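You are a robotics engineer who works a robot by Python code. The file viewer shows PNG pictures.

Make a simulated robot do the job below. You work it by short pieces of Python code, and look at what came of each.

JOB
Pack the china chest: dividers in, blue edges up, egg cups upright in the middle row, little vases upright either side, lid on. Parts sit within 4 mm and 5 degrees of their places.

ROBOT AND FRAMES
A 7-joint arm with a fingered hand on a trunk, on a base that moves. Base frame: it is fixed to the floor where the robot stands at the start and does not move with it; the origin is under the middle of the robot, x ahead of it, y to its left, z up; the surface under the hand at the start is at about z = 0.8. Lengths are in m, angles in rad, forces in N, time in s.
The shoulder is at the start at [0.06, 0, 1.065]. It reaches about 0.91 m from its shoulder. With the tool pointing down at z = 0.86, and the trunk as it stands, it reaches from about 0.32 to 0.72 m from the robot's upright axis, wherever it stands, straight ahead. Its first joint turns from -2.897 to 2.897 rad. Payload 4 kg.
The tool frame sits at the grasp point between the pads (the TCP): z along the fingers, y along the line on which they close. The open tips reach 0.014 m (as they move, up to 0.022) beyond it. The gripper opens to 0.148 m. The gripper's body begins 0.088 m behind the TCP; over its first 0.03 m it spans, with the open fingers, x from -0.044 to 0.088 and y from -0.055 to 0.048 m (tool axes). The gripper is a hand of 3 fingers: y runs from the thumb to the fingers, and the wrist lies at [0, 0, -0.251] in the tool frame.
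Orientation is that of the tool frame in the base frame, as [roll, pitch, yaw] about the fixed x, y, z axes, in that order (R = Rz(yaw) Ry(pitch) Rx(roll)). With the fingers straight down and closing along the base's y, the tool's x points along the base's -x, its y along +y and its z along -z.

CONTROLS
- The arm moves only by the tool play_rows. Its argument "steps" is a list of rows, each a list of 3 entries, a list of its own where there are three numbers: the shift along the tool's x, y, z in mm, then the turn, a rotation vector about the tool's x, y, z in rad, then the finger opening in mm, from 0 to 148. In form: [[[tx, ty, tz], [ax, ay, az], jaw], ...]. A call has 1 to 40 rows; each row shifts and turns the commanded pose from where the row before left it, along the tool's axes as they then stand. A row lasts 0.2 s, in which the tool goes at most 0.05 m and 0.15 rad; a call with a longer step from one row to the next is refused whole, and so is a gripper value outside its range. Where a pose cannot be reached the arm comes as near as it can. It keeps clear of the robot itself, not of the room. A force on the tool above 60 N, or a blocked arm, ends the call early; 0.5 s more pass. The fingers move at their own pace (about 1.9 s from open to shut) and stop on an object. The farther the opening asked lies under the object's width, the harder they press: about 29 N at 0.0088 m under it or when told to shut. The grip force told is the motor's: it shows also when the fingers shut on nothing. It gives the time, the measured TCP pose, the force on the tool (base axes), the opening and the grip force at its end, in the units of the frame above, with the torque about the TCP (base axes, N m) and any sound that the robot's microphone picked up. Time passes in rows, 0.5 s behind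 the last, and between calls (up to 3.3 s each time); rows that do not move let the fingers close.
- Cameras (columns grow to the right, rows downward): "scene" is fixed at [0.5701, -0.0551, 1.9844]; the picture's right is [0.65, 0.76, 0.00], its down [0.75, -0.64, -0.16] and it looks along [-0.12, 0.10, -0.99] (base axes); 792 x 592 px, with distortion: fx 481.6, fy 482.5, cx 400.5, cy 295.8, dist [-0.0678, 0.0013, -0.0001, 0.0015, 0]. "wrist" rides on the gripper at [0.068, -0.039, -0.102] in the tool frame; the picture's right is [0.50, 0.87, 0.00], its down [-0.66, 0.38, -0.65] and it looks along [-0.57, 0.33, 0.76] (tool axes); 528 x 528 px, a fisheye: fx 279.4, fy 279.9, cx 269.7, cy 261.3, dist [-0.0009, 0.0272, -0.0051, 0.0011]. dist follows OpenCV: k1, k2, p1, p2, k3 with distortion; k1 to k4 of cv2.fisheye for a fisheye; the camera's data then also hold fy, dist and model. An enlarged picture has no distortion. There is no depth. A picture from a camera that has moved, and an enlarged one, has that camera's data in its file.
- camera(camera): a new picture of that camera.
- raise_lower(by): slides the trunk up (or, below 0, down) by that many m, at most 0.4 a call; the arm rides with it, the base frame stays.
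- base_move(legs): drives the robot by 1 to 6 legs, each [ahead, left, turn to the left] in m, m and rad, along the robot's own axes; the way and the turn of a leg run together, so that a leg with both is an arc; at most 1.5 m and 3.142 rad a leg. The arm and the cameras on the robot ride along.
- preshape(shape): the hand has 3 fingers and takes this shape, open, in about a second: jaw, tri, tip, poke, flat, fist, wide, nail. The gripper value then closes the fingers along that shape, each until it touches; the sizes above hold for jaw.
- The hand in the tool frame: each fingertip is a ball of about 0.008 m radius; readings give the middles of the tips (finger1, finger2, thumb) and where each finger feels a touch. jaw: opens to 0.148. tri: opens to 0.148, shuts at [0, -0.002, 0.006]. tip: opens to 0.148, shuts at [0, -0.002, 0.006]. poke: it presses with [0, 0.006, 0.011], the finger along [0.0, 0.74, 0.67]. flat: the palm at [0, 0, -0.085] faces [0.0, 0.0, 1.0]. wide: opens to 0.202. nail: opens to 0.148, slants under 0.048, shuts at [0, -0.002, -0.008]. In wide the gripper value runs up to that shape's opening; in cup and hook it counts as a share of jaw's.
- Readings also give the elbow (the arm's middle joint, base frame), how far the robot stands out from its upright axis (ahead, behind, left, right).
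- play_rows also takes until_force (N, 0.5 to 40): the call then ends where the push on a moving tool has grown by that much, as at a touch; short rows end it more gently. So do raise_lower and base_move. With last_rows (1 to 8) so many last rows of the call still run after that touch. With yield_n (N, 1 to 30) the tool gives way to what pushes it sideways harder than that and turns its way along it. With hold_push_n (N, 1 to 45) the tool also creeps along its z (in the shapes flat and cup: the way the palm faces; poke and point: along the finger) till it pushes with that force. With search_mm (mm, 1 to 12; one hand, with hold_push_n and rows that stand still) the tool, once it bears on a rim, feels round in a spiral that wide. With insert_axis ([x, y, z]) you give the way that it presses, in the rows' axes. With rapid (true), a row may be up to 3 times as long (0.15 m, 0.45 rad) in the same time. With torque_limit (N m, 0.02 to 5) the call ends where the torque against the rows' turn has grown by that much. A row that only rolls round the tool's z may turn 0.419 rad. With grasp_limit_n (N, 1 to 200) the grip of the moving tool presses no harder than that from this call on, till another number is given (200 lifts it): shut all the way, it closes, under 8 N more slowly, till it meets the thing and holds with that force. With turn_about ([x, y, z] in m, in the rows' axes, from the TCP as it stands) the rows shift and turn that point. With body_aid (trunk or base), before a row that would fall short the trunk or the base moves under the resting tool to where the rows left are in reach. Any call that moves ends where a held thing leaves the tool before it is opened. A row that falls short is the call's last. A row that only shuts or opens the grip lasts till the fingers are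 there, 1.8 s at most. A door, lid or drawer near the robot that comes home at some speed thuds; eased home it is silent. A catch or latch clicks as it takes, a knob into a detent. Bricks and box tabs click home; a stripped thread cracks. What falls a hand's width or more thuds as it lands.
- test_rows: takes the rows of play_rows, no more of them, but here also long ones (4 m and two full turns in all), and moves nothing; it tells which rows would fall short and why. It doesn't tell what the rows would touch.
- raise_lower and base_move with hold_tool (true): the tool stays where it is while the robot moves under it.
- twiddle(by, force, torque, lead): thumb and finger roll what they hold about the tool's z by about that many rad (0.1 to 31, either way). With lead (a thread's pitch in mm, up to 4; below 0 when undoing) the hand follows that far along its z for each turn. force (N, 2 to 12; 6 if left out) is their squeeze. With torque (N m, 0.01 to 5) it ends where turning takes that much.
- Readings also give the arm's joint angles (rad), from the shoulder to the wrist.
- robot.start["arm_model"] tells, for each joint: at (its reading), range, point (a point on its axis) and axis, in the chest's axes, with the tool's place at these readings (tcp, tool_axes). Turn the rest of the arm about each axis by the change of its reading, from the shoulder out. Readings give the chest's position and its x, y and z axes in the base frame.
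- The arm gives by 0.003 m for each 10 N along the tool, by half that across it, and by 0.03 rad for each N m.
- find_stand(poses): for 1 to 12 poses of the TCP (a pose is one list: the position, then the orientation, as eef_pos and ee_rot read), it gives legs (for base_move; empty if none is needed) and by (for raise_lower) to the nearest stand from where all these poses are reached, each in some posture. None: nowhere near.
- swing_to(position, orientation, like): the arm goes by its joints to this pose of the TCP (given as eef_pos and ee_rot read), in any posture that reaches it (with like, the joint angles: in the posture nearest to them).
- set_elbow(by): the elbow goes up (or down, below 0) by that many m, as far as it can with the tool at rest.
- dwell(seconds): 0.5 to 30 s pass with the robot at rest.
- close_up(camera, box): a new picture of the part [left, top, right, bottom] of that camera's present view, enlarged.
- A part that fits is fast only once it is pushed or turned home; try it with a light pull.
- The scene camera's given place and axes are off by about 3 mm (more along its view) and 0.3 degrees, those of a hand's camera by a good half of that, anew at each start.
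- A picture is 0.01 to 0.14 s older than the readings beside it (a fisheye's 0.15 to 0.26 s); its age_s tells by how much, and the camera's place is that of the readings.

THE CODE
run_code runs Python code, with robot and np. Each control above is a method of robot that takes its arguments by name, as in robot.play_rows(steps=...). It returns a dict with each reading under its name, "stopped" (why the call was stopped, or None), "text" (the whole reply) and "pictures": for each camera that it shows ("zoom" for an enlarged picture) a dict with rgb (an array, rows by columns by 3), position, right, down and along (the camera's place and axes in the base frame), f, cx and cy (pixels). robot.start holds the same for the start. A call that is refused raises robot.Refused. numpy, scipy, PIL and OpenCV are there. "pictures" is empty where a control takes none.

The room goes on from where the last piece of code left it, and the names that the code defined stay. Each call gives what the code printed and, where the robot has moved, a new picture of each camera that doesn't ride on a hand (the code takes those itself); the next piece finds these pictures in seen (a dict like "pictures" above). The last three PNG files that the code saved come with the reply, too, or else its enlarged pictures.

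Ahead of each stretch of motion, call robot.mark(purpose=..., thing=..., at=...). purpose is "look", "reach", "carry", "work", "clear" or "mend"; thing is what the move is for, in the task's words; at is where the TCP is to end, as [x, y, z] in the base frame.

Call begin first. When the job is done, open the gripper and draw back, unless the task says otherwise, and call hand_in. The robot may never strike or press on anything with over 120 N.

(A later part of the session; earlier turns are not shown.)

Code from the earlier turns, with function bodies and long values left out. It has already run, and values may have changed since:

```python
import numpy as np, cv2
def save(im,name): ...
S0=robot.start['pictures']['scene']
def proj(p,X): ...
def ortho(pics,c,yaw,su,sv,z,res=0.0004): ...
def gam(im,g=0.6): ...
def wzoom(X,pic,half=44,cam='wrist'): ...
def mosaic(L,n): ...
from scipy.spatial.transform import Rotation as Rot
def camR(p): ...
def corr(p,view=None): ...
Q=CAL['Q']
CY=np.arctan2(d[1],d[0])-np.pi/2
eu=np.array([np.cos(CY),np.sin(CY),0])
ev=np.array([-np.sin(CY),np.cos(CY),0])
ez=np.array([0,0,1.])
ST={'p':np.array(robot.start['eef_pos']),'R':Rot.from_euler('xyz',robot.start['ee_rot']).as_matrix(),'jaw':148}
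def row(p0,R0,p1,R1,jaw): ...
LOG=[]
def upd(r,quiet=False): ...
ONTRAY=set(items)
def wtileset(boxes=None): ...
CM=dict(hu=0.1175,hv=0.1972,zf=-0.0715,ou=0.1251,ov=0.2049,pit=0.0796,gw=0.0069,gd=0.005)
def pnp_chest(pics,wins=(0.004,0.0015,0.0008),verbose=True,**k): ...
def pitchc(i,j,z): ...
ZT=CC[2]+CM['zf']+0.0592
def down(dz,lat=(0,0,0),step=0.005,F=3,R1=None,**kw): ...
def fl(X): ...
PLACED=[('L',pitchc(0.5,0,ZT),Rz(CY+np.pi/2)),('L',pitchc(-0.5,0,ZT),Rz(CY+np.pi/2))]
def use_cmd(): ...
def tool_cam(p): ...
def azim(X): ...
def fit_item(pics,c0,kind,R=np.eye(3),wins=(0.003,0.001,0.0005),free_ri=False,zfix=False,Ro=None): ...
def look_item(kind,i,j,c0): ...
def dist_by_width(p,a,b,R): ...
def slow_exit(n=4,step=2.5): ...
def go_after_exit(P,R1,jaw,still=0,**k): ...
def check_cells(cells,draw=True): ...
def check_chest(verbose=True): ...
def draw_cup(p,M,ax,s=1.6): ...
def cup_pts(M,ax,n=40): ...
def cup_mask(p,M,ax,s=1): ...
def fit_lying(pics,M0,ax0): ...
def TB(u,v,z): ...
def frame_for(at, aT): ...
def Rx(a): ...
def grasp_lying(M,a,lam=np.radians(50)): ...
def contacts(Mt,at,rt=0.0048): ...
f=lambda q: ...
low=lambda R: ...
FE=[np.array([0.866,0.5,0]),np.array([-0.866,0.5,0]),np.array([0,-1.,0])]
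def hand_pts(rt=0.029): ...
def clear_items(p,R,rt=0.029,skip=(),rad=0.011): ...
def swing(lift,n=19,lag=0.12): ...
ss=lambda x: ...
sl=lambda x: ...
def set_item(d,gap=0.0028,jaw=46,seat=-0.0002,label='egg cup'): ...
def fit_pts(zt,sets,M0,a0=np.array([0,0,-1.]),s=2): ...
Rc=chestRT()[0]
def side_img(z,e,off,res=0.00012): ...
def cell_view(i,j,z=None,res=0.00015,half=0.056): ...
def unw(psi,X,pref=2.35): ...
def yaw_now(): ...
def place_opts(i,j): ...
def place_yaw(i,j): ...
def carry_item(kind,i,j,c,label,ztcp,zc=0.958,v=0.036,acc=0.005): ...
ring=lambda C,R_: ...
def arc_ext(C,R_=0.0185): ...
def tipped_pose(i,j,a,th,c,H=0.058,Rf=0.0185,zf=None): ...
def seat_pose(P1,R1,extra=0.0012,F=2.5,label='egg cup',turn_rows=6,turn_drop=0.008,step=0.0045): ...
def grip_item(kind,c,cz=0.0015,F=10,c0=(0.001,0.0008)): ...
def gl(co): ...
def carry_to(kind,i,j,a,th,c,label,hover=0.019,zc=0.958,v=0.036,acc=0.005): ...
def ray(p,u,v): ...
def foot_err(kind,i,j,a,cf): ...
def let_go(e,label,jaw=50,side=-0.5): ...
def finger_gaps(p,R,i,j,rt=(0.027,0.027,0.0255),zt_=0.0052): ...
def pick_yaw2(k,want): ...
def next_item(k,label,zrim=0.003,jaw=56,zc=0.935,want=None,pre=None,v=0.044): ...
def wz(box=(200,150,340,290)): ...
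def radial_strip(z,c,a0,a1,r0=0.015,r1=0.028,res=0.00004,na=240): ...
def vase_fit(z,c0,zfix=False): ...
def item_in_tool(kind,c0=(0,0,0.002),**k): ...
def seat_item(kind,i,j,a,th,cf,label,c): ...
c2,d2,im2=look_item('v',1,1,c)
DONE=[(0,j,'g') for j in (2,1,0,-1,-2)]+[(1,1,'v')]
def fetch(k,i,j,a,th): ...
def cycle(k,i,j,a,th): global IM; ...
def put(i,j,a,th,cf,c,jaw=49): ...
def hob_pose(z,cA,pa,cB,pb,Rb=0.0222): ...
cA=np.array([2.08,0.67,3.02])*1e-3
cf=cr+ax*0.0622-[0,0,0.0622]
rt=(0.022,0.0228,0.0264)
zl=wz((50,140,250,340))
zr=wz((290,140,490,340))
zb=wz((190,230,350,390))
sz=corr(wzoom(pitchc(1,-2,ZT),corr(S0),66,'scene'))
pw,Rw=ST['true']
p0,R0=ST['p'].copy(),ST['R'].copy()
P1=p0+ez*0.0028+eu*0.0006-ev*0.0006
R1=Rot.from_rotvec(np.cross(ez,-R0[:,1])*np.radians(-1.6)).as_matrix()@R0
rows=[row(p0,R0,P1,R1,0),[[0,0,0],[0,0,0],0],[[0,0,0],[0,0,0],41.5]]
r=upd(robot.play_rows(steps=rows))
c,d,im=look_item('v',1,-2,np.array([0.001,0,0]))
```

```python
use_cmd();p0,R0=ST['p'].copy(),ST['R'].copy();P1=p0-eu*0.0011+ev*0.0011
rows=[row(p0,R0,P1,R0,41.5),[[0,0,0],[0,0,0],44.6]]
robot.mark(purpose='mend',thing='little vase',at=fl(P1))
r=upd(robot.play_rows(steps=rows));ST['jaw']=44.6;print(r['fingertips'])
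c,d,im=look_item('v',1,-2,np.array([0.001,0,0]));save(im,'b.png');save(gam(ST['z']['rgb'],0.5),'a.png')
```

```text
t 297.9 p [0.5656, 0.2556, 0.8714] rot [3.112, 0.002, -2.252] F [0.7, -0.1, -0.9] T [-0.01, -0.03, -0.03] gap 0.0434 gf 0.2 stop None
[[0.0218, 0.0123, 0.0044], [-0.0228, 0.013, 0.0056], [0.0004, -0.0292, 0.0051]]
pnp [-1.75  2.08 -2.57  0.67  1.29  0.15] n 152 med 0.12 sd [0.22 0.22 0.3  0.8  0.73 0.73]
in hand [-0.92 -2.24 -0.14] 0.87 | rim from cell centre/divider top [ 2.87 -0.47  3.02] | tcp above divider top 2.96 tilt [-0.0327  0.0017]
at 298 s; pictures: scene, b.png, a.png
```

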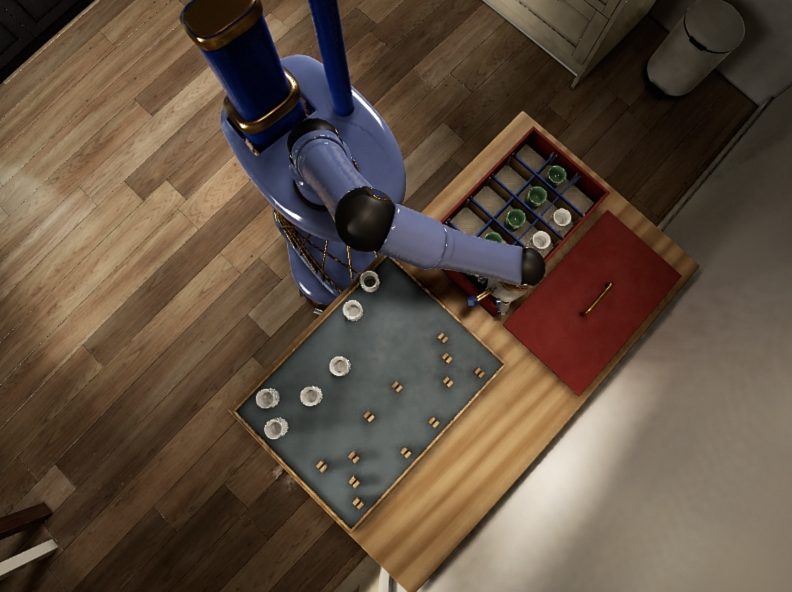

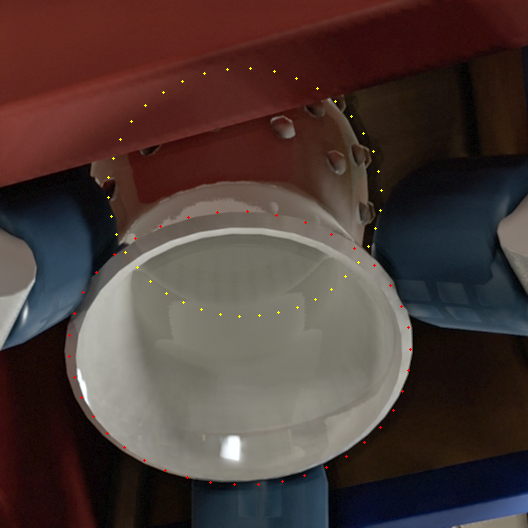

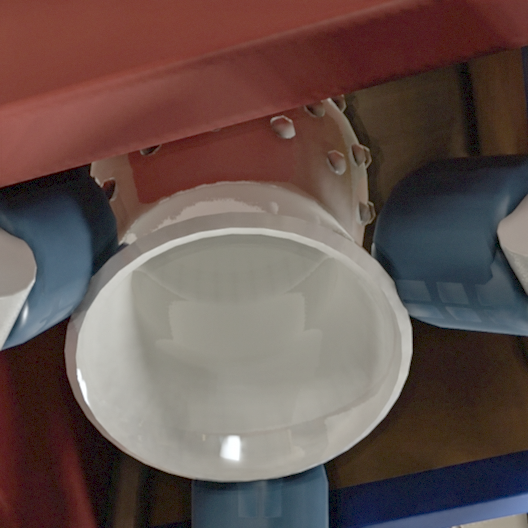

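```python
cr,ax=hob_pose(ST['z'],cA,[(325,122),(375,158),(355,106),(153,172)],c,np.array([(283,127),(335,160),(316,108),(108,188)]))
pw,Rw=ST['true'];print(cr*1e3,ax,'axis in chest',Rc.T@Rw@ax,'rim',Rc.T@(pw+Rw@cr-pitchc(1,-2,ZT))*1e3,'foot',Rc.T@(pw+Rw@(cr+ax*0.0622)-pitchc(1,-2,ZT))*1e3)
# the neighbouring cup and vases as the wrist camera sees them
for cell,kind in (((0,-2),'g'),((0,-1),'g'),((1,-1),'v')):
    X=pitchc(*cell,ZT+(-0.0018 if kind=='g' else 0.0028));k_=min(range(len(ST['wt'])),key=lambda k:np.abs(proj(ST['wt'][k],X)[0]-264).max());print(cell,proj(ST['wt'][k_],X))
im=ortho(ST['wt'],pitchc(0.5,-1.5,0)[:2],CY,0.17,0.17,ZT-0.0018,0.0002);im=gam(im).copy()
for i_,j_ in ((0,-2),(0,-1)):
    cv2.circle(im,(int(425-(j_+1.5)*400.8),int(425-(i_-0.5)*400.8)),115,(255,0,0),1)
save(im,'a.png')
```

```text
res [-0.4  0.3  1.4  1.7 -0.6 -1.2  0.3  1.1  1.6 -2.1  1.8 -2.2] depths [21. 18. 32. 17.]
[ 0.55932446 -3.27383864 -1.48417599] [ 0.00194004 -0.03272127  0.99946263] axis in chest [-0.00016706 -0.00021195 -0.99999996] rim [ 2.58791499 -2.27574892  4.33081075] foot [  2.57752358  -2.28893231 -57.86918699]
(0, -2) [[167.29970815 241.23101645]]
(0, -1) [[111.16851685  94.77394321]]
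(1, -1) [[184.30598011 157.04219603]]
at 298 s; pictures: a.png
```

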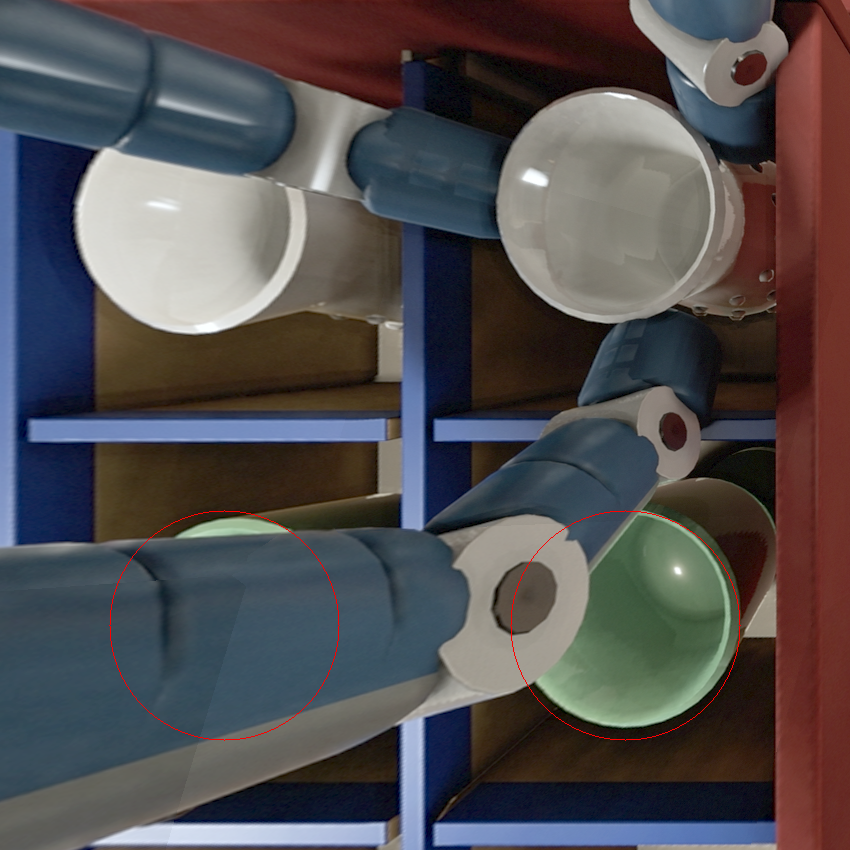

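```python
use_cmd();robot.mark(purpose='mend',thing='little vase',at=fl(ST['p']+ez*0.002))
r=upd(robot.play_rows(steps=[[[0,0,-2.0],[0,0,0],47.7],[[0,0,0],[0,0,0],47.7],[[0,0,0],[0,0,0],0],[[0,0,0],[0,0,0],0]],grasp_limit_n=6));ST['jaw']=0;print(r['fingertips'])
c,d,im=look_item('v',1,-2,np.array([0.0,-0.002,0.002]));save(im,'b.png')
```

```text
t 299.5 p [0.5652, 0.2558, 0.8736] rot [3.112, 0.002, -2.252] F [1.1, 0.6, 0.8] T [-0.01, -0.02, 0.0] gap 0.0382 gf 6.4 stop None
    touch: [[0.0171, 0.0079, 0.004], [-0.0175, 0.0097, 0.005], [-0.0001, -0.0231, 0.004]]
[[0.0207, 0.0119, 0.0056], [-0.0218, 0.0132, 0.0046], [0.0004, -0.0282, 0.0058]]
pnp [-0.12  1.87 -1.2   2.18  3.7   0.24] n 153 med 0.11 sd [0.21 0.21 0.3  0.82 0.72 0.73]
in hand [-1.08 -2.27  4.55] 0.9 | rim from cell centre/divider top [ 3.35 -0.12 -0.  ] | tcp above divider top 4.62 tilt [-0.0333  0.0011]
at 300 s; pictures: scene, b.png
```

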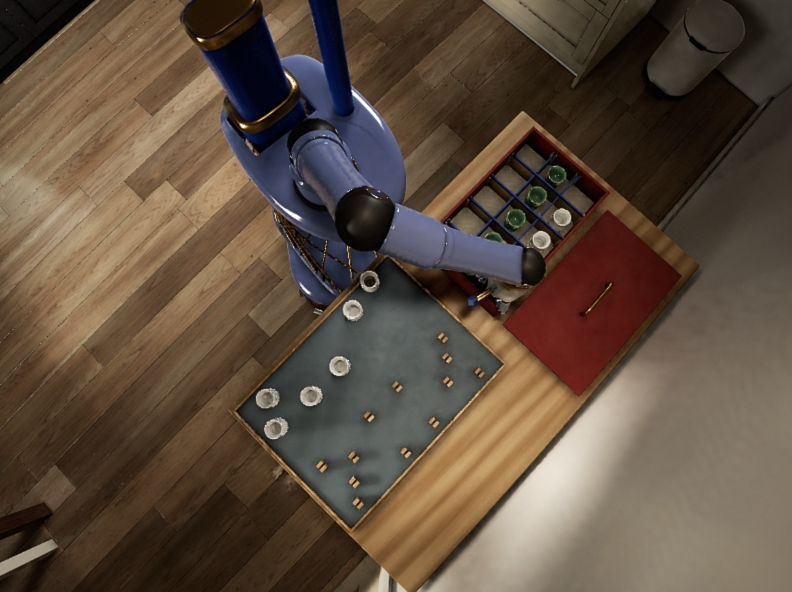

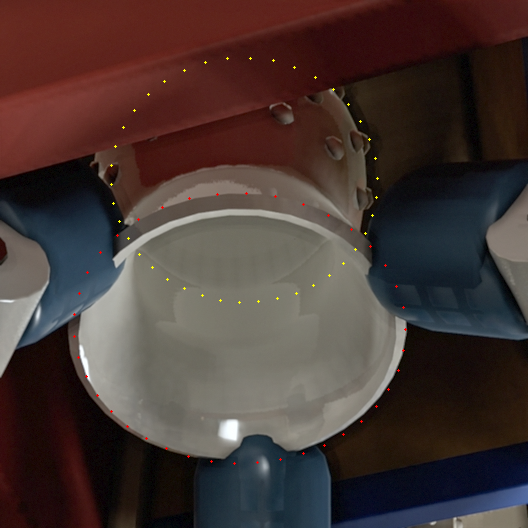

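```python
use_cmd();p0,R0=ST['p'].copy(),ST['R'].copy();sh=-eu*0.0028+ev*0.0016
W=[p0+ez*0.002,p0+ez*0.0022+sh*0.6,p0+ez*0.0018+sh,p0+ez*0.0004+sh,p0+sh-ez*0.0008,p0+sh-ez*0.0008]
rows=[row(a,R0,b,R0,0) for a,b in zip([p0]+W[:-1],W)]
robot.mark(purpose='mend',thing='little vase',at=fl(W[-1]))
r=upd(robot.play_rows(steps=rows));print(r['fingertips'])
c,d,im=look_item('v',1,-2,np.array([0.0,-0.002,0.002]));save(im,'b.png')
assert r['contact_force'][2]>0.3 and d[2]<0.0042
robot.mark(purpose='clear',thing='little vase',at=fl(ST['p']))
r=upd(robot.play_rows(steps=[[[0,0,0.2],[0,0,0],50]]));ST['jaw']=50;print(r['fingertips'])
c2,d2,im2=look_item('v',1,-2,c);save(mosaic([im,im2],2),'b.png');DONE.append((1,-2,'v'))
```

```text
t 300.8 p [0.5631, 0.2573, 0.8729] rot [3.112, 0.002, -2.252] F [0.6, 0.6, -0.3] T [0.0, 0.0, 0.0] gap 0.0379 gf 5.7 stop None
    touch: [[0.0173, 0.0084, 0.004], [-0.0167, 0.0089, 0.0045], [-0.0001, -0.0228, 0.0044]]
[[0.0207, 0.0119, 0.0056], [-0.0218, 0.0132, 0.0046], [0.0004, -0.0282, 0.0058]]
pnp [ 0.04  2.06 -0.41  2.67  2.7   0.57] n 153 med 0.11 sd [0.2  0.2  0.29 0.77 0.77 0.69]
in hand [-1.24 -1.95  4.84] 0.9 | rim from cell centre/divider top [0.61 1.98 0.18] | tcp above divider top 5.09 tilt [-0.033   0.0011]
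Traceback (most recent call last):
  File "code145", line 7, in <module>
    assert r['contact_force'][2]>0.3 and d[2]<0.0042
           ^^^^^^^^^^^^^^^^^^^^^^^^^^^^^^^^^^^^^^^^^
AssertionError
at 301 s; pictures: scene, b.png
```

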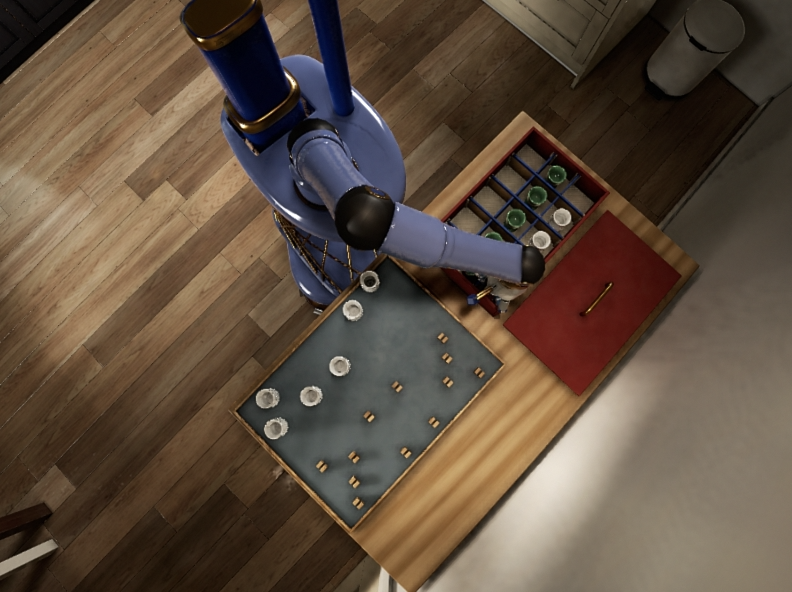

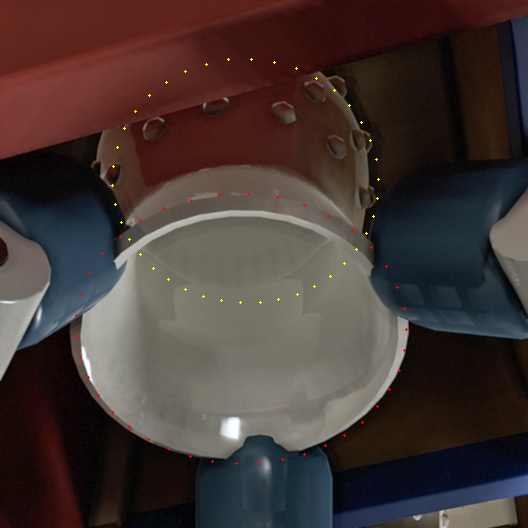

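```python
robot.mark(purpose='clear',thing='little vase',at=fl(ST['p']-ez*0.001))
r=upd(robot.play_rows(steps=[[[0,0,1.0],[0,0,0],0],[[0,0,0],[0,0,0],0],[[0,0,0.1],[0,0,0],49]]));ST['jaw']=49;print(r['fingertips'])
c2,d2,im2=look_item('v',1,-2,np.array([0.0,-0.002,0.001]));save(mosaic([im,im2],2),'b.png');DONE.append((1,-2,'v'))
```

```text
t 302.7 p [0.5635, 0.2571, 0.8725] rot [3.111, 0.001, -2.251] F [1.2, -1.3, 1.5] T [0.02, 0.04, -0.07] gap 0.0484 gf 0.0 stop None
    touch: [[0.0343, 0.0201, 0.0072], [-0.0341, 0.0209, 0.0074], -]
[[0.0261, 0.0146, 0.0047], [-0.0259, 0.0152, 0.004], [0.0001, -0.0326, 0.0053]]
pnp [ 1.43  0.31 -0.32  1.89  1.86  0.64] n 155 med 0.05 sd [0.18 0.21 0.31 0.81 0.76 0.63]
in hand [ 1.34 -4.92  2.24] 0.98 | rim from cell centre/divider top [ 2.61 -4.13  2.43] | tcp above divider top 4.82 tilt [-0.0318  0.001 ]
at 303 s; pictures: scene, b.png
```

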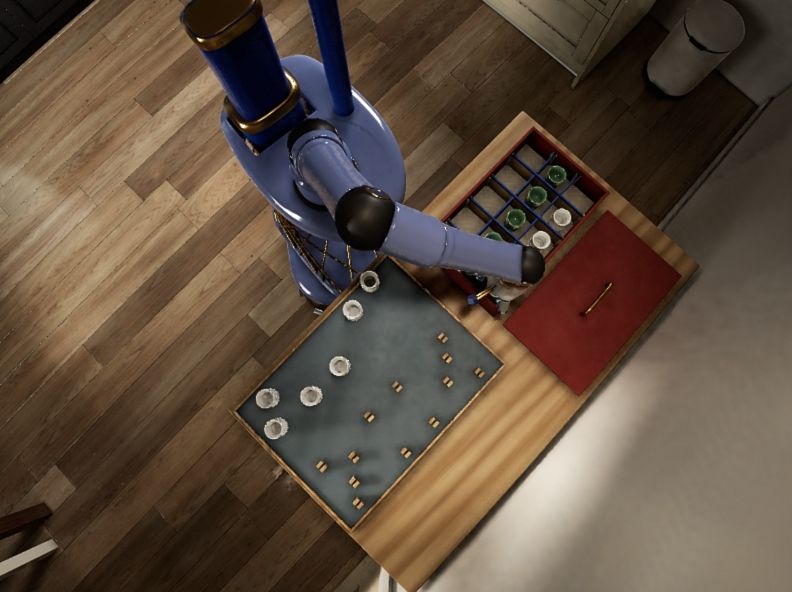

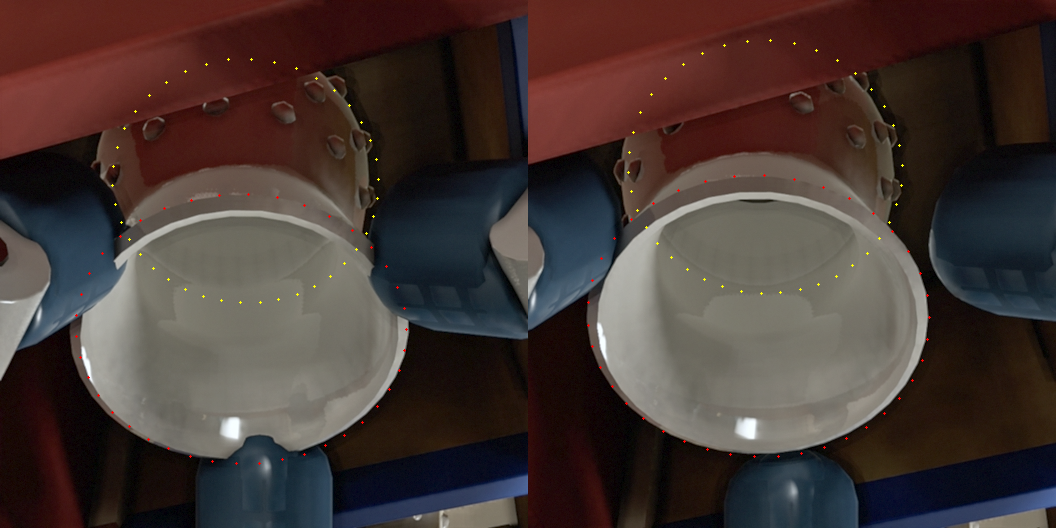

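```python
raw=wtileset();_P=list(PLACED);PLACED.clear()
try:
    wt,inf=pnp_chest([corr(t_) for t_ in raw],floor=True,guides=True)
finally: PLACED.extend(_P)
tc=tool_cam(raw[0]);Rw=camR(wt[0])@camR(tc).T;pw=wt[0]['position']-Rw@tc['position']
print('vase by walls',Rc.T@(pw+Rw@c2-pitchc(1,-2,ZT))*1e3)
t0=corr(raw[0]);Rw0=camR(t0)@camR(tc).T;pw0=t0['position']-Rw0@tc['position'];print('vase by arm',Rc.T@(pw0+Rw0@c2-pitchc(1,-2,ZT))*1e3)
im=gam(ortho(wt,pitchc(0.5,-1.5,0)[:2],CY,0.20,0.20,0.8804,0.0002),0.5).copy()
for du,col in ((0,(255,255,0)),(0.008,(0,255,0))):
    y=int(500-(CM['hu']+du-0.0401)/0.0002);x=int(500+(CM['hv']+du-0.1202)/0.0002);cv2.line(im,(0,y),(1000,y),col,1);cv2.line(im,(x,0),(x,1000),col,1)
save(im,'a.png')
```

```text
pnp [-0.76  3.18 -0.33  2.22 -2.18  1.08] n 37 med 0.05 sd [0.86 0.82 0.85 1.71 3.28 2.04]
vase by walls [ 1.11864593 -1.04817729  2.49619315]
vase by arm [ 1.36605642 -4.51464062  2.63564671]
at 303 s; pictures: a.png
```

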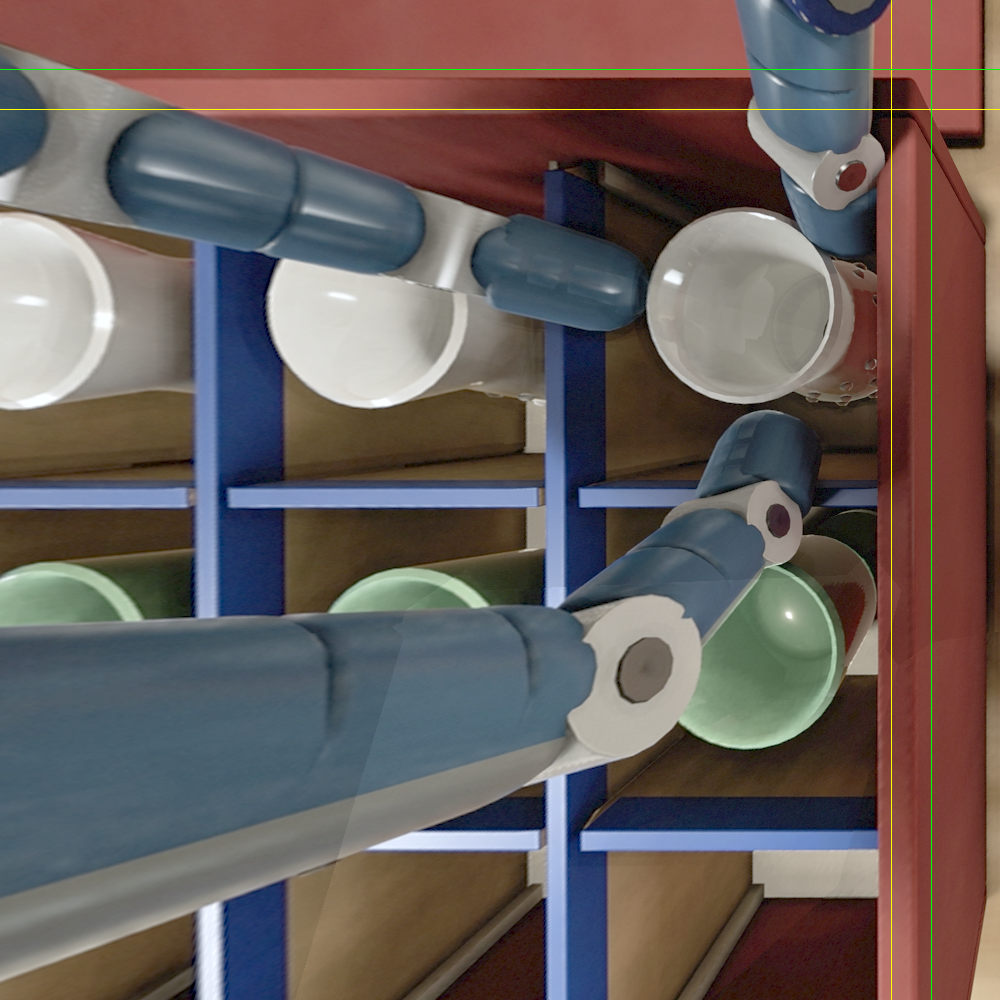

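```python
check_chest()
use_cmd();robot.mark(purpose='mend',thing='little vase',at=fl(ST['p']-ST['R'][:,1]*0.0036))
rows=[[[0.2,-1.8,0],[0,0,0],45.5],[[0.1,-1.8,0],[0,0,0],42.3],[[0,0,0],[0,0,0],0],[[0,0,0],[0,0,0],0]]
r=upd(robot.play_rows(steps=rows,grasp_limit_n=6));ST['jaw']=0;print(r['fingertips'])
c,d,im=look_item('v',1,-2,np.array([0.001,-0.001,0.002]));save(im,'b.png')
def wall_view(wt,name='a.png'):
    im=gam(ortho(wt,pitchc(0.5,-1.5,0)[:2],CY,0.20,0.20,0.8804,0.0002),0.5).copy()
    for du,col in ((0,(255,255,0)),(0.008,(0,255,0))):
        y=int(500-(CM['hu']+du-0.0401)/0.0002);x=int(500+(CM['hv']+du-0.1202)/0.0002);cv2.line(im,(0,y),(1000,y),col,1);cv2.line(im,(x,0),(x,1000),col,1)
    save(im,name)
wall_view(ST['wt'])
```

```text
chest shift u,v mm, yaw mrad [ 0.07 -0.13  0.16] 97
off along/across/up mm [0.71 0.78 0.  ] roll,pitch,yaw mrad [-0.  -1.3  0.5]
off along/across/up mm [ 0.65 -0.38  0.  ] roll,pitch,yaw mrad [46.  -1.4 -0.3]
off along/across/up mm [ 0.56 -0.78  0.  ] roll,pitch,yaw mrad [-0.  -0.  -4.2]
off along/across/up mm [ 0.53 -0.94 -0.  ] roll,pitch,yaw mrad [-0.5  0.  -0.7]
off along/across/up mm [-0.08 -0.92  0.01] roll,pitch,yaw mrad [-0.5 -0.1 -0.2]
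off along/across/up mm [-0.15 -0.92  0.01] roll,pitch,yaw mrad [-0.4 -0.1 -0.4]
t 303.8 p [0.564, 0.2546, 0.8715] rot [3.114, 0.003, -2.25] F [0.0, -0.6, 1.2] T [-0.01, 0.0, 0.0] gap 0.0416 gf 5.7 stop None
    touch: [[0.0183, 0.0087, 0.0031], [-0.0183, 0.0092, 0.0025], [0.0004, -0.0212, 0.0044]]
[[0.0223, 0.0135, 0.0051], [-0.0225, 0.0135, 0.0051], [-0.0003, -0.0266, 0.0047]]
pnp [-1.2   2.54 -2.04  2.8   0.74  0.95] n 150 med 0.11 sd [0.22 0.21 0.31 0.82 0.72 0.72]
in hand [-0.18 -1.33  1.74] 0.94 | rim from cell centre/divider top [ 0.8  -0.36  0.45] | tcp above divider top 2.24 tilt [-0.0338  0.0017]
at 304 s; pictures: scene, b.png, a.png
```

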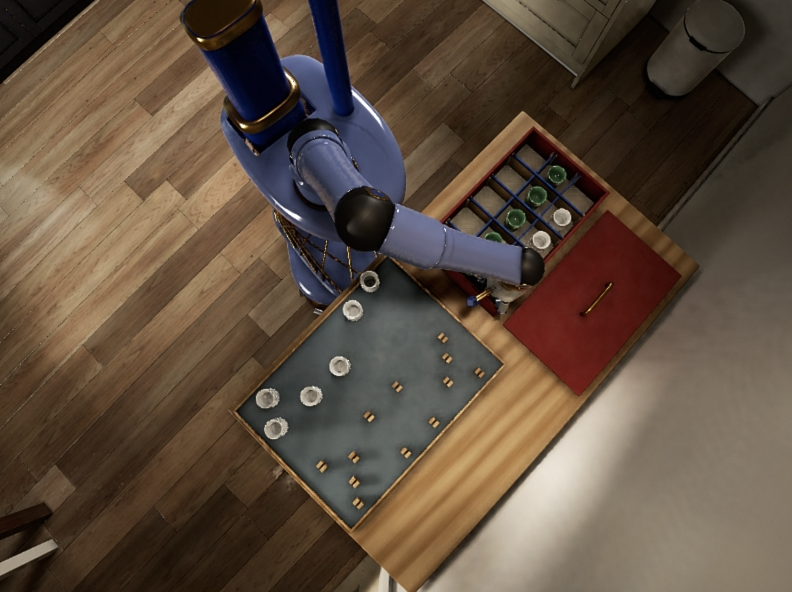

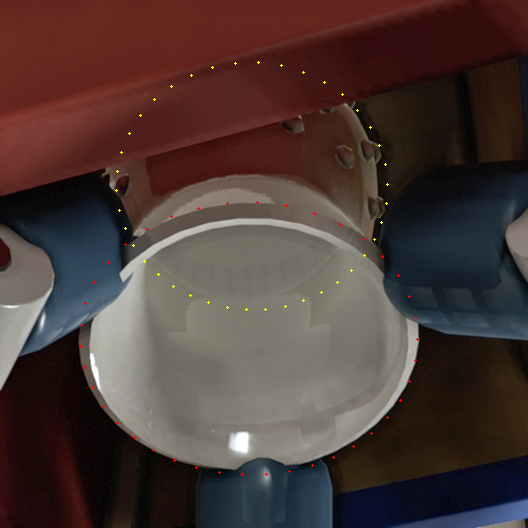

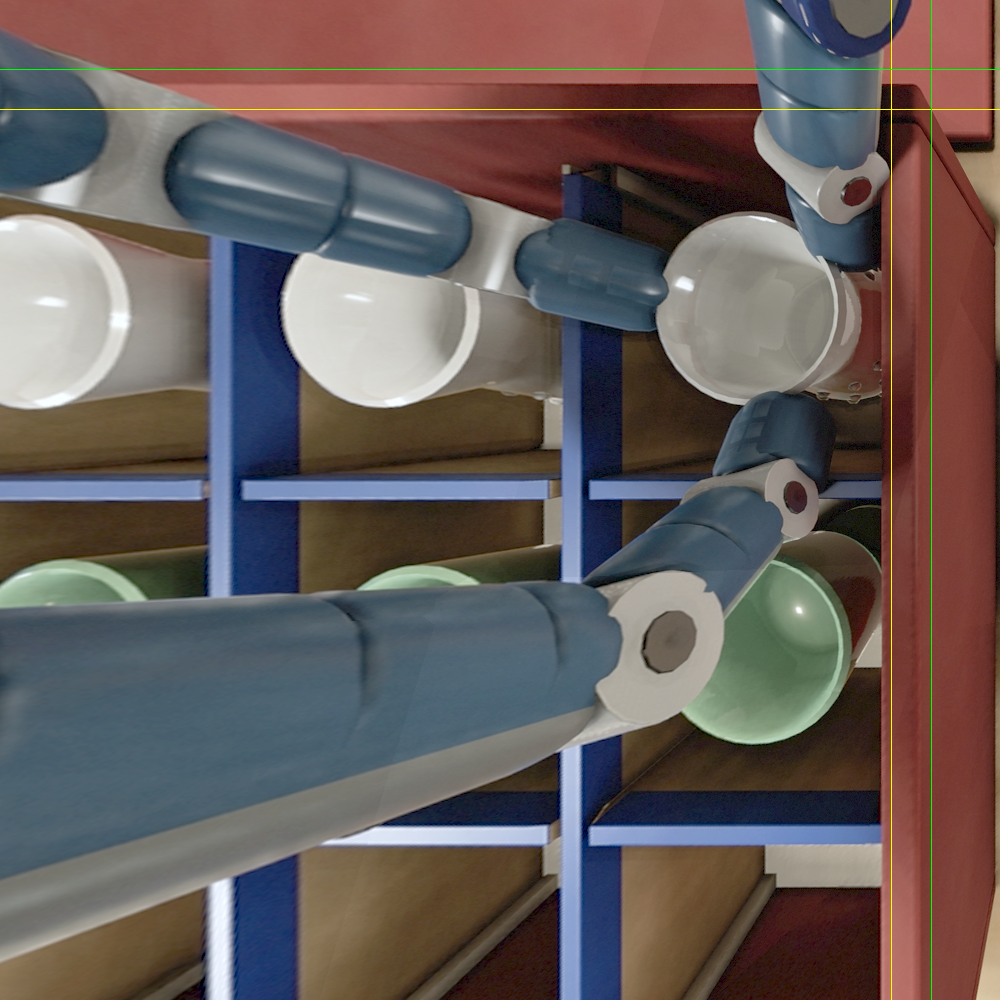

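```python
use_cmd();p0,R0=ST['p'].copy(),ST['R'].copy();sh=-eu*0.0023+ev*0.0037;pA=np.array(LOG[-1]['eef_pos'])
W=[p0+ez*0.0025,p0+ez*0.0028+sh*0.6,p0+ez*0.0024+sh,p0+ez*0.0008+sh,p0+sh-ez*0.0004,p0+sh-ez*0.0004]
rows=[row(a,R0,b,R0,0) for a,b in zip([p0]+W[:-1],W)]
robot.mark(purpose='mend',thing='little vase',at=fl(W[-1]))
r=upd(robot.play_rows(steps=rows));print(r['fingertips'],'moved',Rc.T@(np.array(r['eef_pos'])-pA)*1e3)
c,d,im=look_item('v',1,-2,c);save(im,'b.png');wall_view(ST['wt'])
```

```text
t 305.1 p [0.5624, 0.2577, 0.8712] rot [3.114, 0.003, -2.25] F [0.0, 0.0, -0.6] T [-0.01, 0.0, -0.02] gap 0.0416 gf 6.3 stop None
    touch: [[0.018, 0.0087, 0.0032], [-0.0182, 0.0084, 0.0029], [0.0001, -0.0219, 0.0042]]
[[0.0223, 0.0135, 0.0051], [-0.0236, 0.0133, 0.0057], [-0.0003, -0.0266, 0.0047]] moved [-1.26366891  3.25163665 -0.3       ]
pnp [-2.07  3.25 -0.7   2.58  4.32  0.73] n 155 med 0.11 sd [0.2  0.2  0.29 0.77 0.74 0.68]
in hand [ 0.11 -1.37  1.51] 0.96 | rim from cell centre/divider top [-1.03  3.1   1.82] | tcp above divider top 3.37 tilt [-0.0336  0.0018]
at 305 s; pictures: scene, b.png, a.png
```

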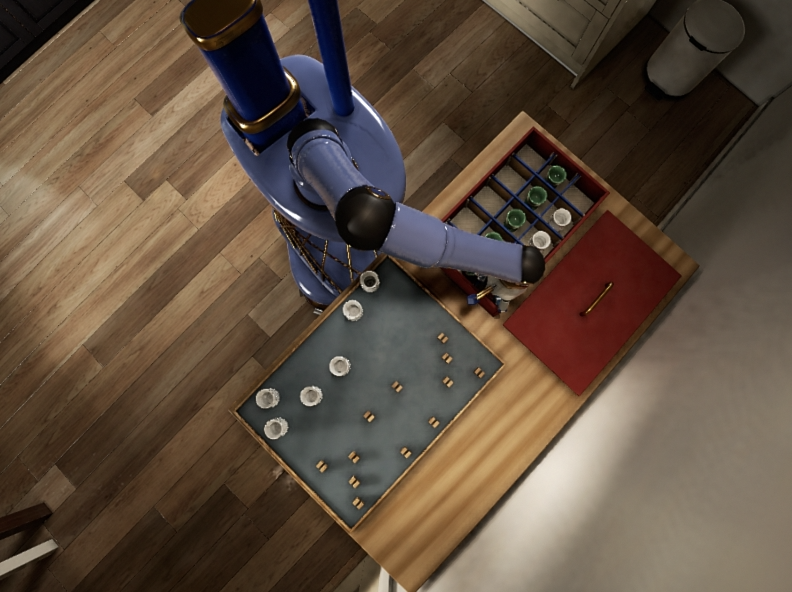

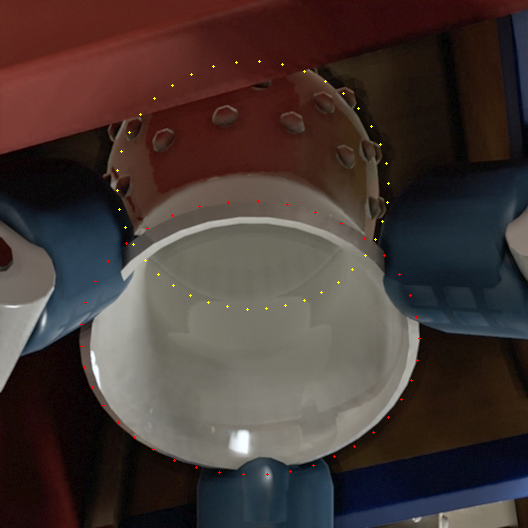

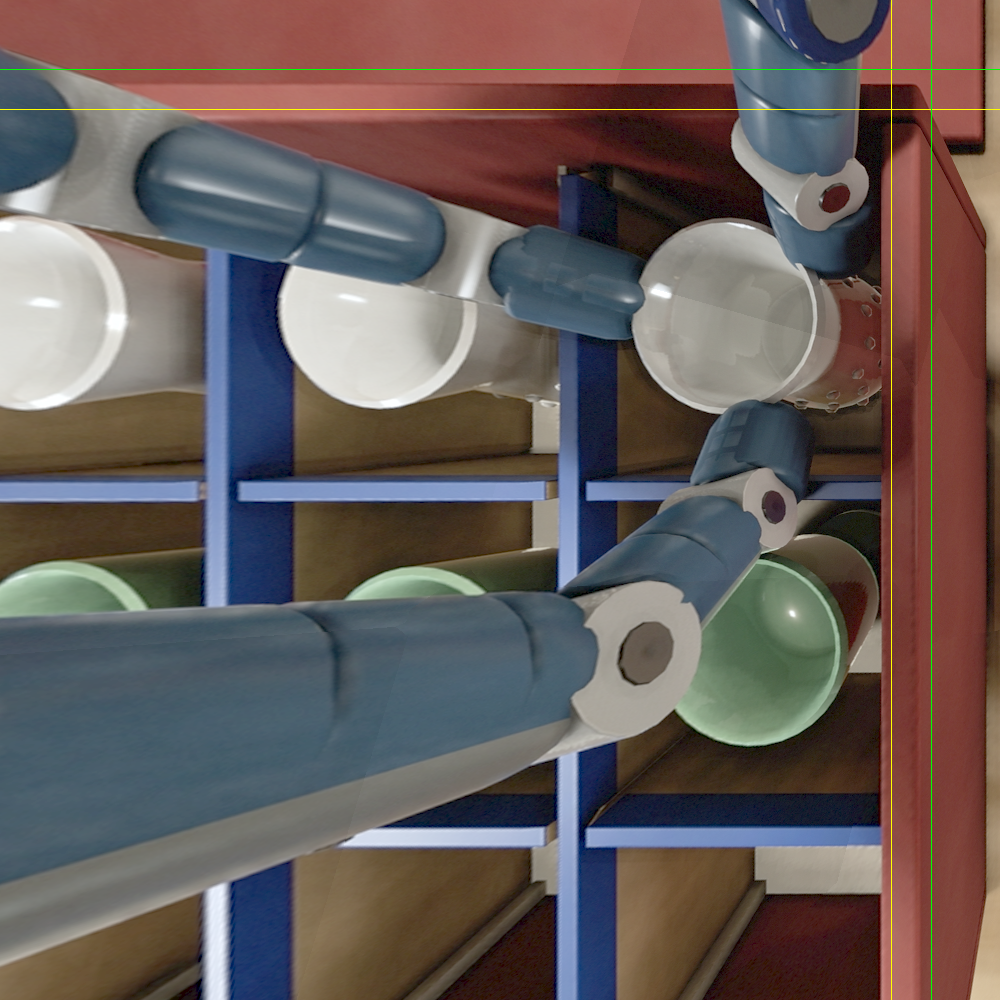

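```python
robot.mark(purpose='clear',thing='little vase',at=fl(ST['p']-ez*0.001))
r=upd(robot.play_rows(steps=[[[0,0,1.0],[0,0,0],0],[[0,0,0],[0,0,0],0],[[0,-0.5,0.1],[0,0,0],49]]));ST['jaw']=49;print(r['fingertips'])
c2,d2,im2=look_item('v',1,-2,np.array([0.0,-0.001,0.001]));save(mosaic([im,im2],2),'b.png');wall_view(ST['wt'])
```

```text
t 306.6 p [0.5629, 0.2571, 0.8709] rot [3.112, 0.0, -2.251] F [1.5, -0.3, 1.0] T [-0.01, 0.0, 0.01] gap 0.0472 gf 0.0 stop None
    touch: [[0.0324, 0.0196, 0.005], [-0.0344, 0.0217, 0.0047], -]
[[0.0238, 0.0136, 0.0044], [-0.0249, 0.0147, 0.0042], [0.0, -0.031, 0.006]]
pnp [-0.15 -0.66 -0.91 -0.35  1.69  0.5 ] n 155 med 0.11 sd [0.19 0.22 0.31 0.83 0.75 0.67]
in hand [ 0.52 -1.56  0.99] 0.97 | rim from cell centre/divider top [ 0.26 -0.37  2.03] | tcp above divider top 3.07 tilt [-0.0321  0.0012]
at 307 s; pictures: scene, b.png, a.png
```

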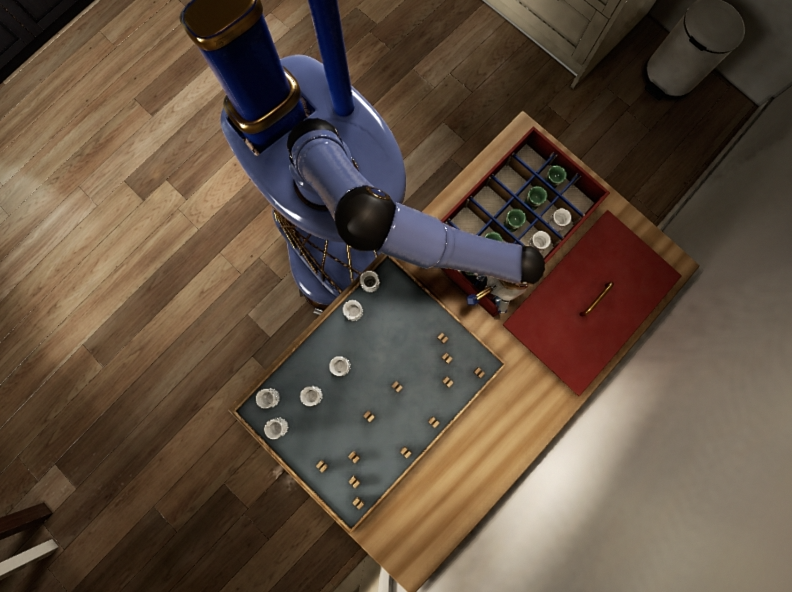

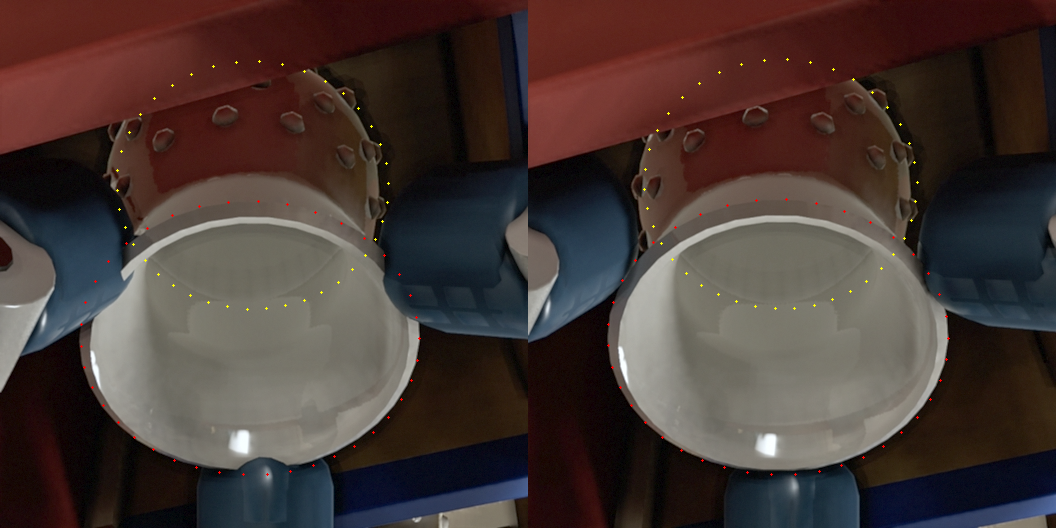

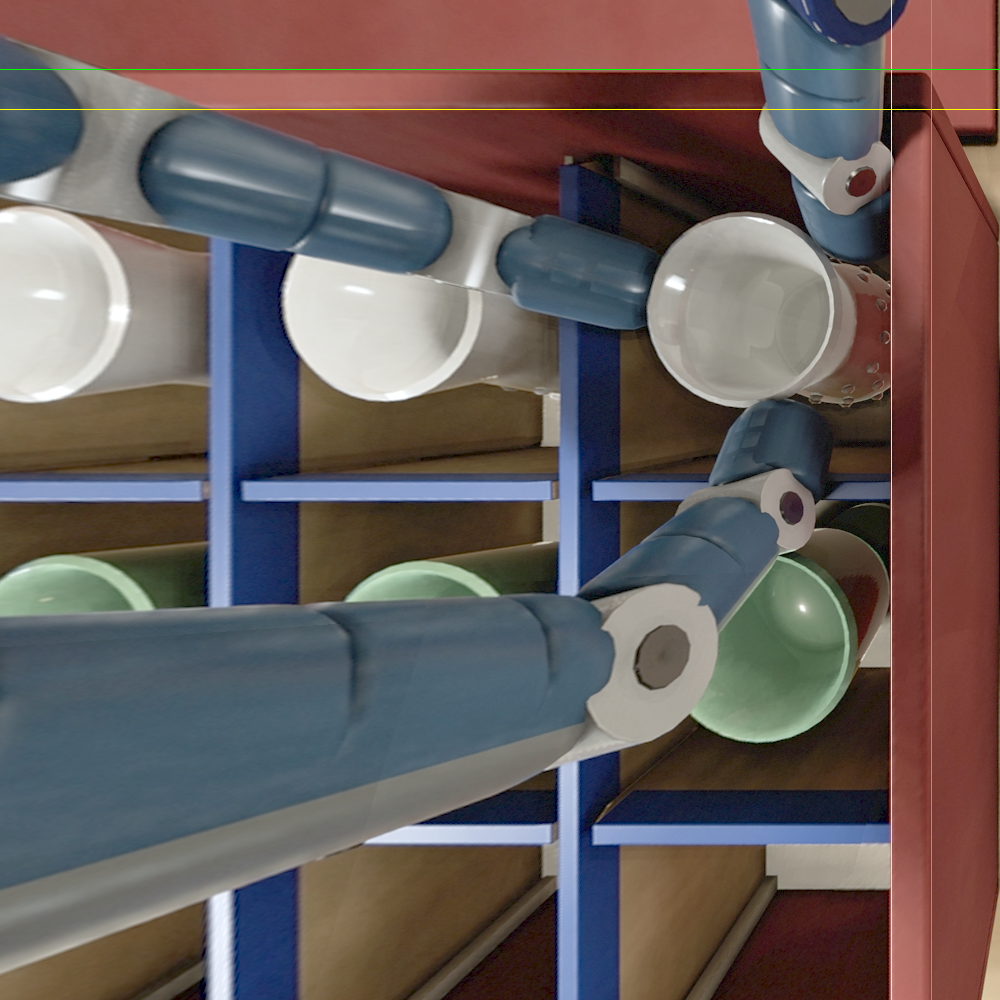

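```python
pre=[[[0,-0.3,-1.2],[0,0,0],52],[[0,0,-2.0],[0,0,0],52],[[0,0,-2.8],[0,0,0],52],[[0,0,-3.4],[0,0,0],52]]
want=0.5*(unw(yaw_now(),ST['p'])+unw(np.radians(45)+CY-np.pi/2,pitchc(1,2,0)));print(want,azim(Q['v5'])+2.35)
p=next_item('v5','little vase',zrim=0.0030,pre=pre,want=want)
c,_,q,im=item_in_tool('v',(0.001,0.001,0.002));print('open',(c*1e3).round(2),q);save(im,'b.png')
check_cells(DONE);check_chest()
```

```text
4.816981728838416 1.7234389223348394
v5 thumb 295 clearance 24.1 turn -0.35
t 311.5 p [0.4649, -0.1462, 0.8723] rot [3.141, 0.003, -2.601] F [0.4, 0.3, 0.5] T [-0.01, 0.02, 0.03] gap 0.0559 gf 0.0 stop None
open [0.14 0.35 2.74] 0.87
(0, 2) g off mm [-0.16 -2.55] (np.float64(0.88), np.float64(1.0))
(0, 1) g off mm [0.52 1.69] (np.float64(1.0), np.float64(1.0))
(0, 0) g off mm [0.59 1.09] (np.float64(1.0), np.float64(0.98))
(0, -1) g off mm [-0.77 -2.52] (np.float64(1.0), np.float64(0.96))
(0, -2) g off mm [ 3.01 -1.02] (np.float64(1.0), np.float64(0.98))
(1, 1) v off mm [ 0.63 -0.46] (np.float64(1.0), np.float64(0.89))
(1, 0) v off mm [1.32 0.06] (np.float64(1.0), np.float64(0.84))
(1, -1) v off mm [1.62 0.5 ] (np.float64(1.0), np.float64(0.58))
(1, -2) v off mm [ 0.04 -0.53] (np.float64(1.0), np.float64(0.76))
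chest shift u,v mm, yaw mrad [ 0.02 -0.13 -0.24] 121
off along/across/up mm [ 0.53 -0.52  0.  ] roll,pitch,yaw mrad [-0.  -3.8 -0.1]
off along/across/up mm [ 0.49 -0.4   0.01] roll,pitch,yaw mrad [52.2 -3.4 -0.4]
off along/across/up mm [0.42 0.14 0.  ] roll,pitch,yaw mrad [-1.  -0.1 -0.5]
off along/across/up mm [ 0.31 -0.94  0.01] roll,pitch,yaw mrad [-0.7 -0.1 -0.8]
off along/across/up mm [-0.12 -0.93  0.01] roll,pitch,yaw mrad [-0.5 -0.1 -0.2]
off along/across/up mm [-0.13 -0.91  0.  ] roll,pitch,yaw mrad [-0.4 -0.1 -0.4]
at 311 s; pictures: scene, b.png, cells.png
```

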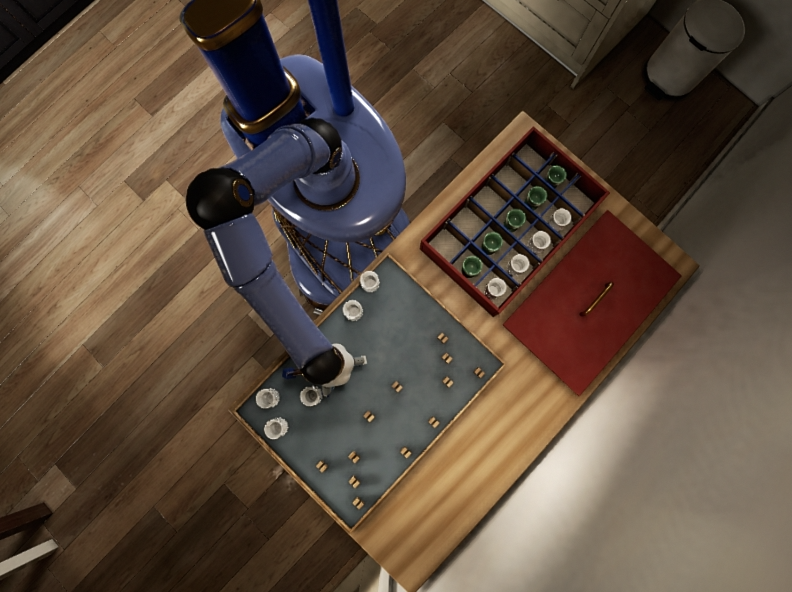

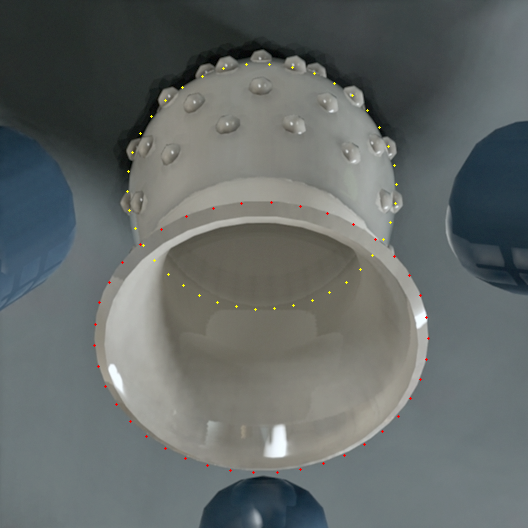

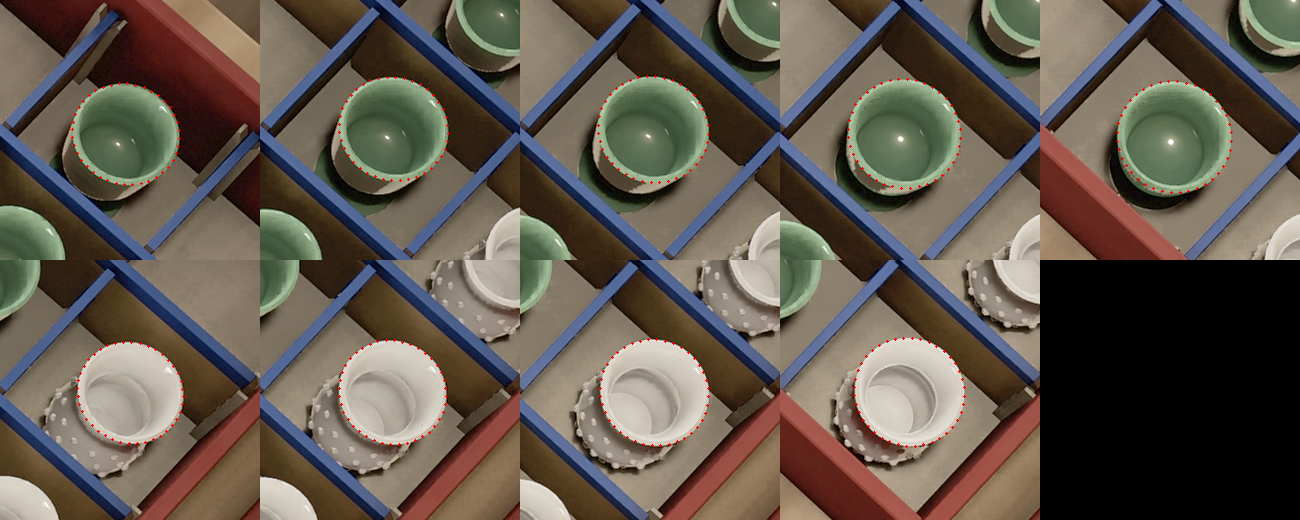

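```python
IM=[im];cA=c.copy()
c0,im=grip_item('v',c,cz=0.0027,F=6,c0=(0.0010,0.0002));IM.append(im);assert c0[2]<0.0045
ONTRAY.discard('v5')
carry_to('v',1,2,45,1.5,c0,'little vase',hover=0.017)
c,d,im=look_item('v',1,2,c0);IM.append(im);save(mosaic(IM,3),'b.png')
def wall_view(wt,i,j,name='a.png'):
    ci,cj=0.5*i,j-0.5*np.sign(j);im=gam(ortho(wt,pitchc(ci,cj,0)[:2],CY,0.20,0.20,0.8804,0.00025),0.5).copy()
    for du,col in ((0,(255,255,0)),(0.008,(0,255,0))):
      for s in (-1,1):
        y=int(400-(s*(CM['hu']+du)-ci*0.08016)/0.00025);x=int(400-(s*(CM['hv']+du)-cj*0.08016)/0.00025);cv2.line(im,(0,y),(800,y),col,1);cv2.line(im,(x,0),(x,800),col,1)
    save(im,name)
wall_view(ST['wt'],1,2)
```

```text
t 313.0 p [0.4649, -0.1462, 0.8722] rot [3.141, 0.003, -2.601] F [0.3, 0.6, 0.2] T [0.02, 0.0, 0.03] gap 0.0382 gf 6.0 stop None
    touch: [[0.0182, 0.0085, 0.0037], [-0.0195, 0.0099, 0.0037], [-0.0001, -0.0202, 0.0045]]
gripped [0.26 0.29 1.42] 0.88
thumb 45 turn 1.92
t 319.5 p [0.5304, 0.5785, 0.8884] rot [3.117, 0.001, -0.683] F [0.0, -0.1, -1.0] T [0.01, 0.06, 0.0] gap 0.0377 gf 6.2 stop None
    touch: [[0.0195, 0.0076, 0.0041], [-0.0188, 0.0087, 0.0031], [0.0006, -0.0216, 0.0041]]
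pnp [-1.67  0.78 -0.82  0.62  1.28 -0.19] n 158 med 0.07 sd [0.29 0.21 0.17 0.76 1.08 0.93]
in hand [-0.77 -0.21  2.46] 0.98 | rim from cell centre/divider top [-0.82  4.12 19.36] | tcp above divider top 21.83 tilt [-0.0245 -0.0005]
at 320 s; pictures: scene, b.png, a.png
```

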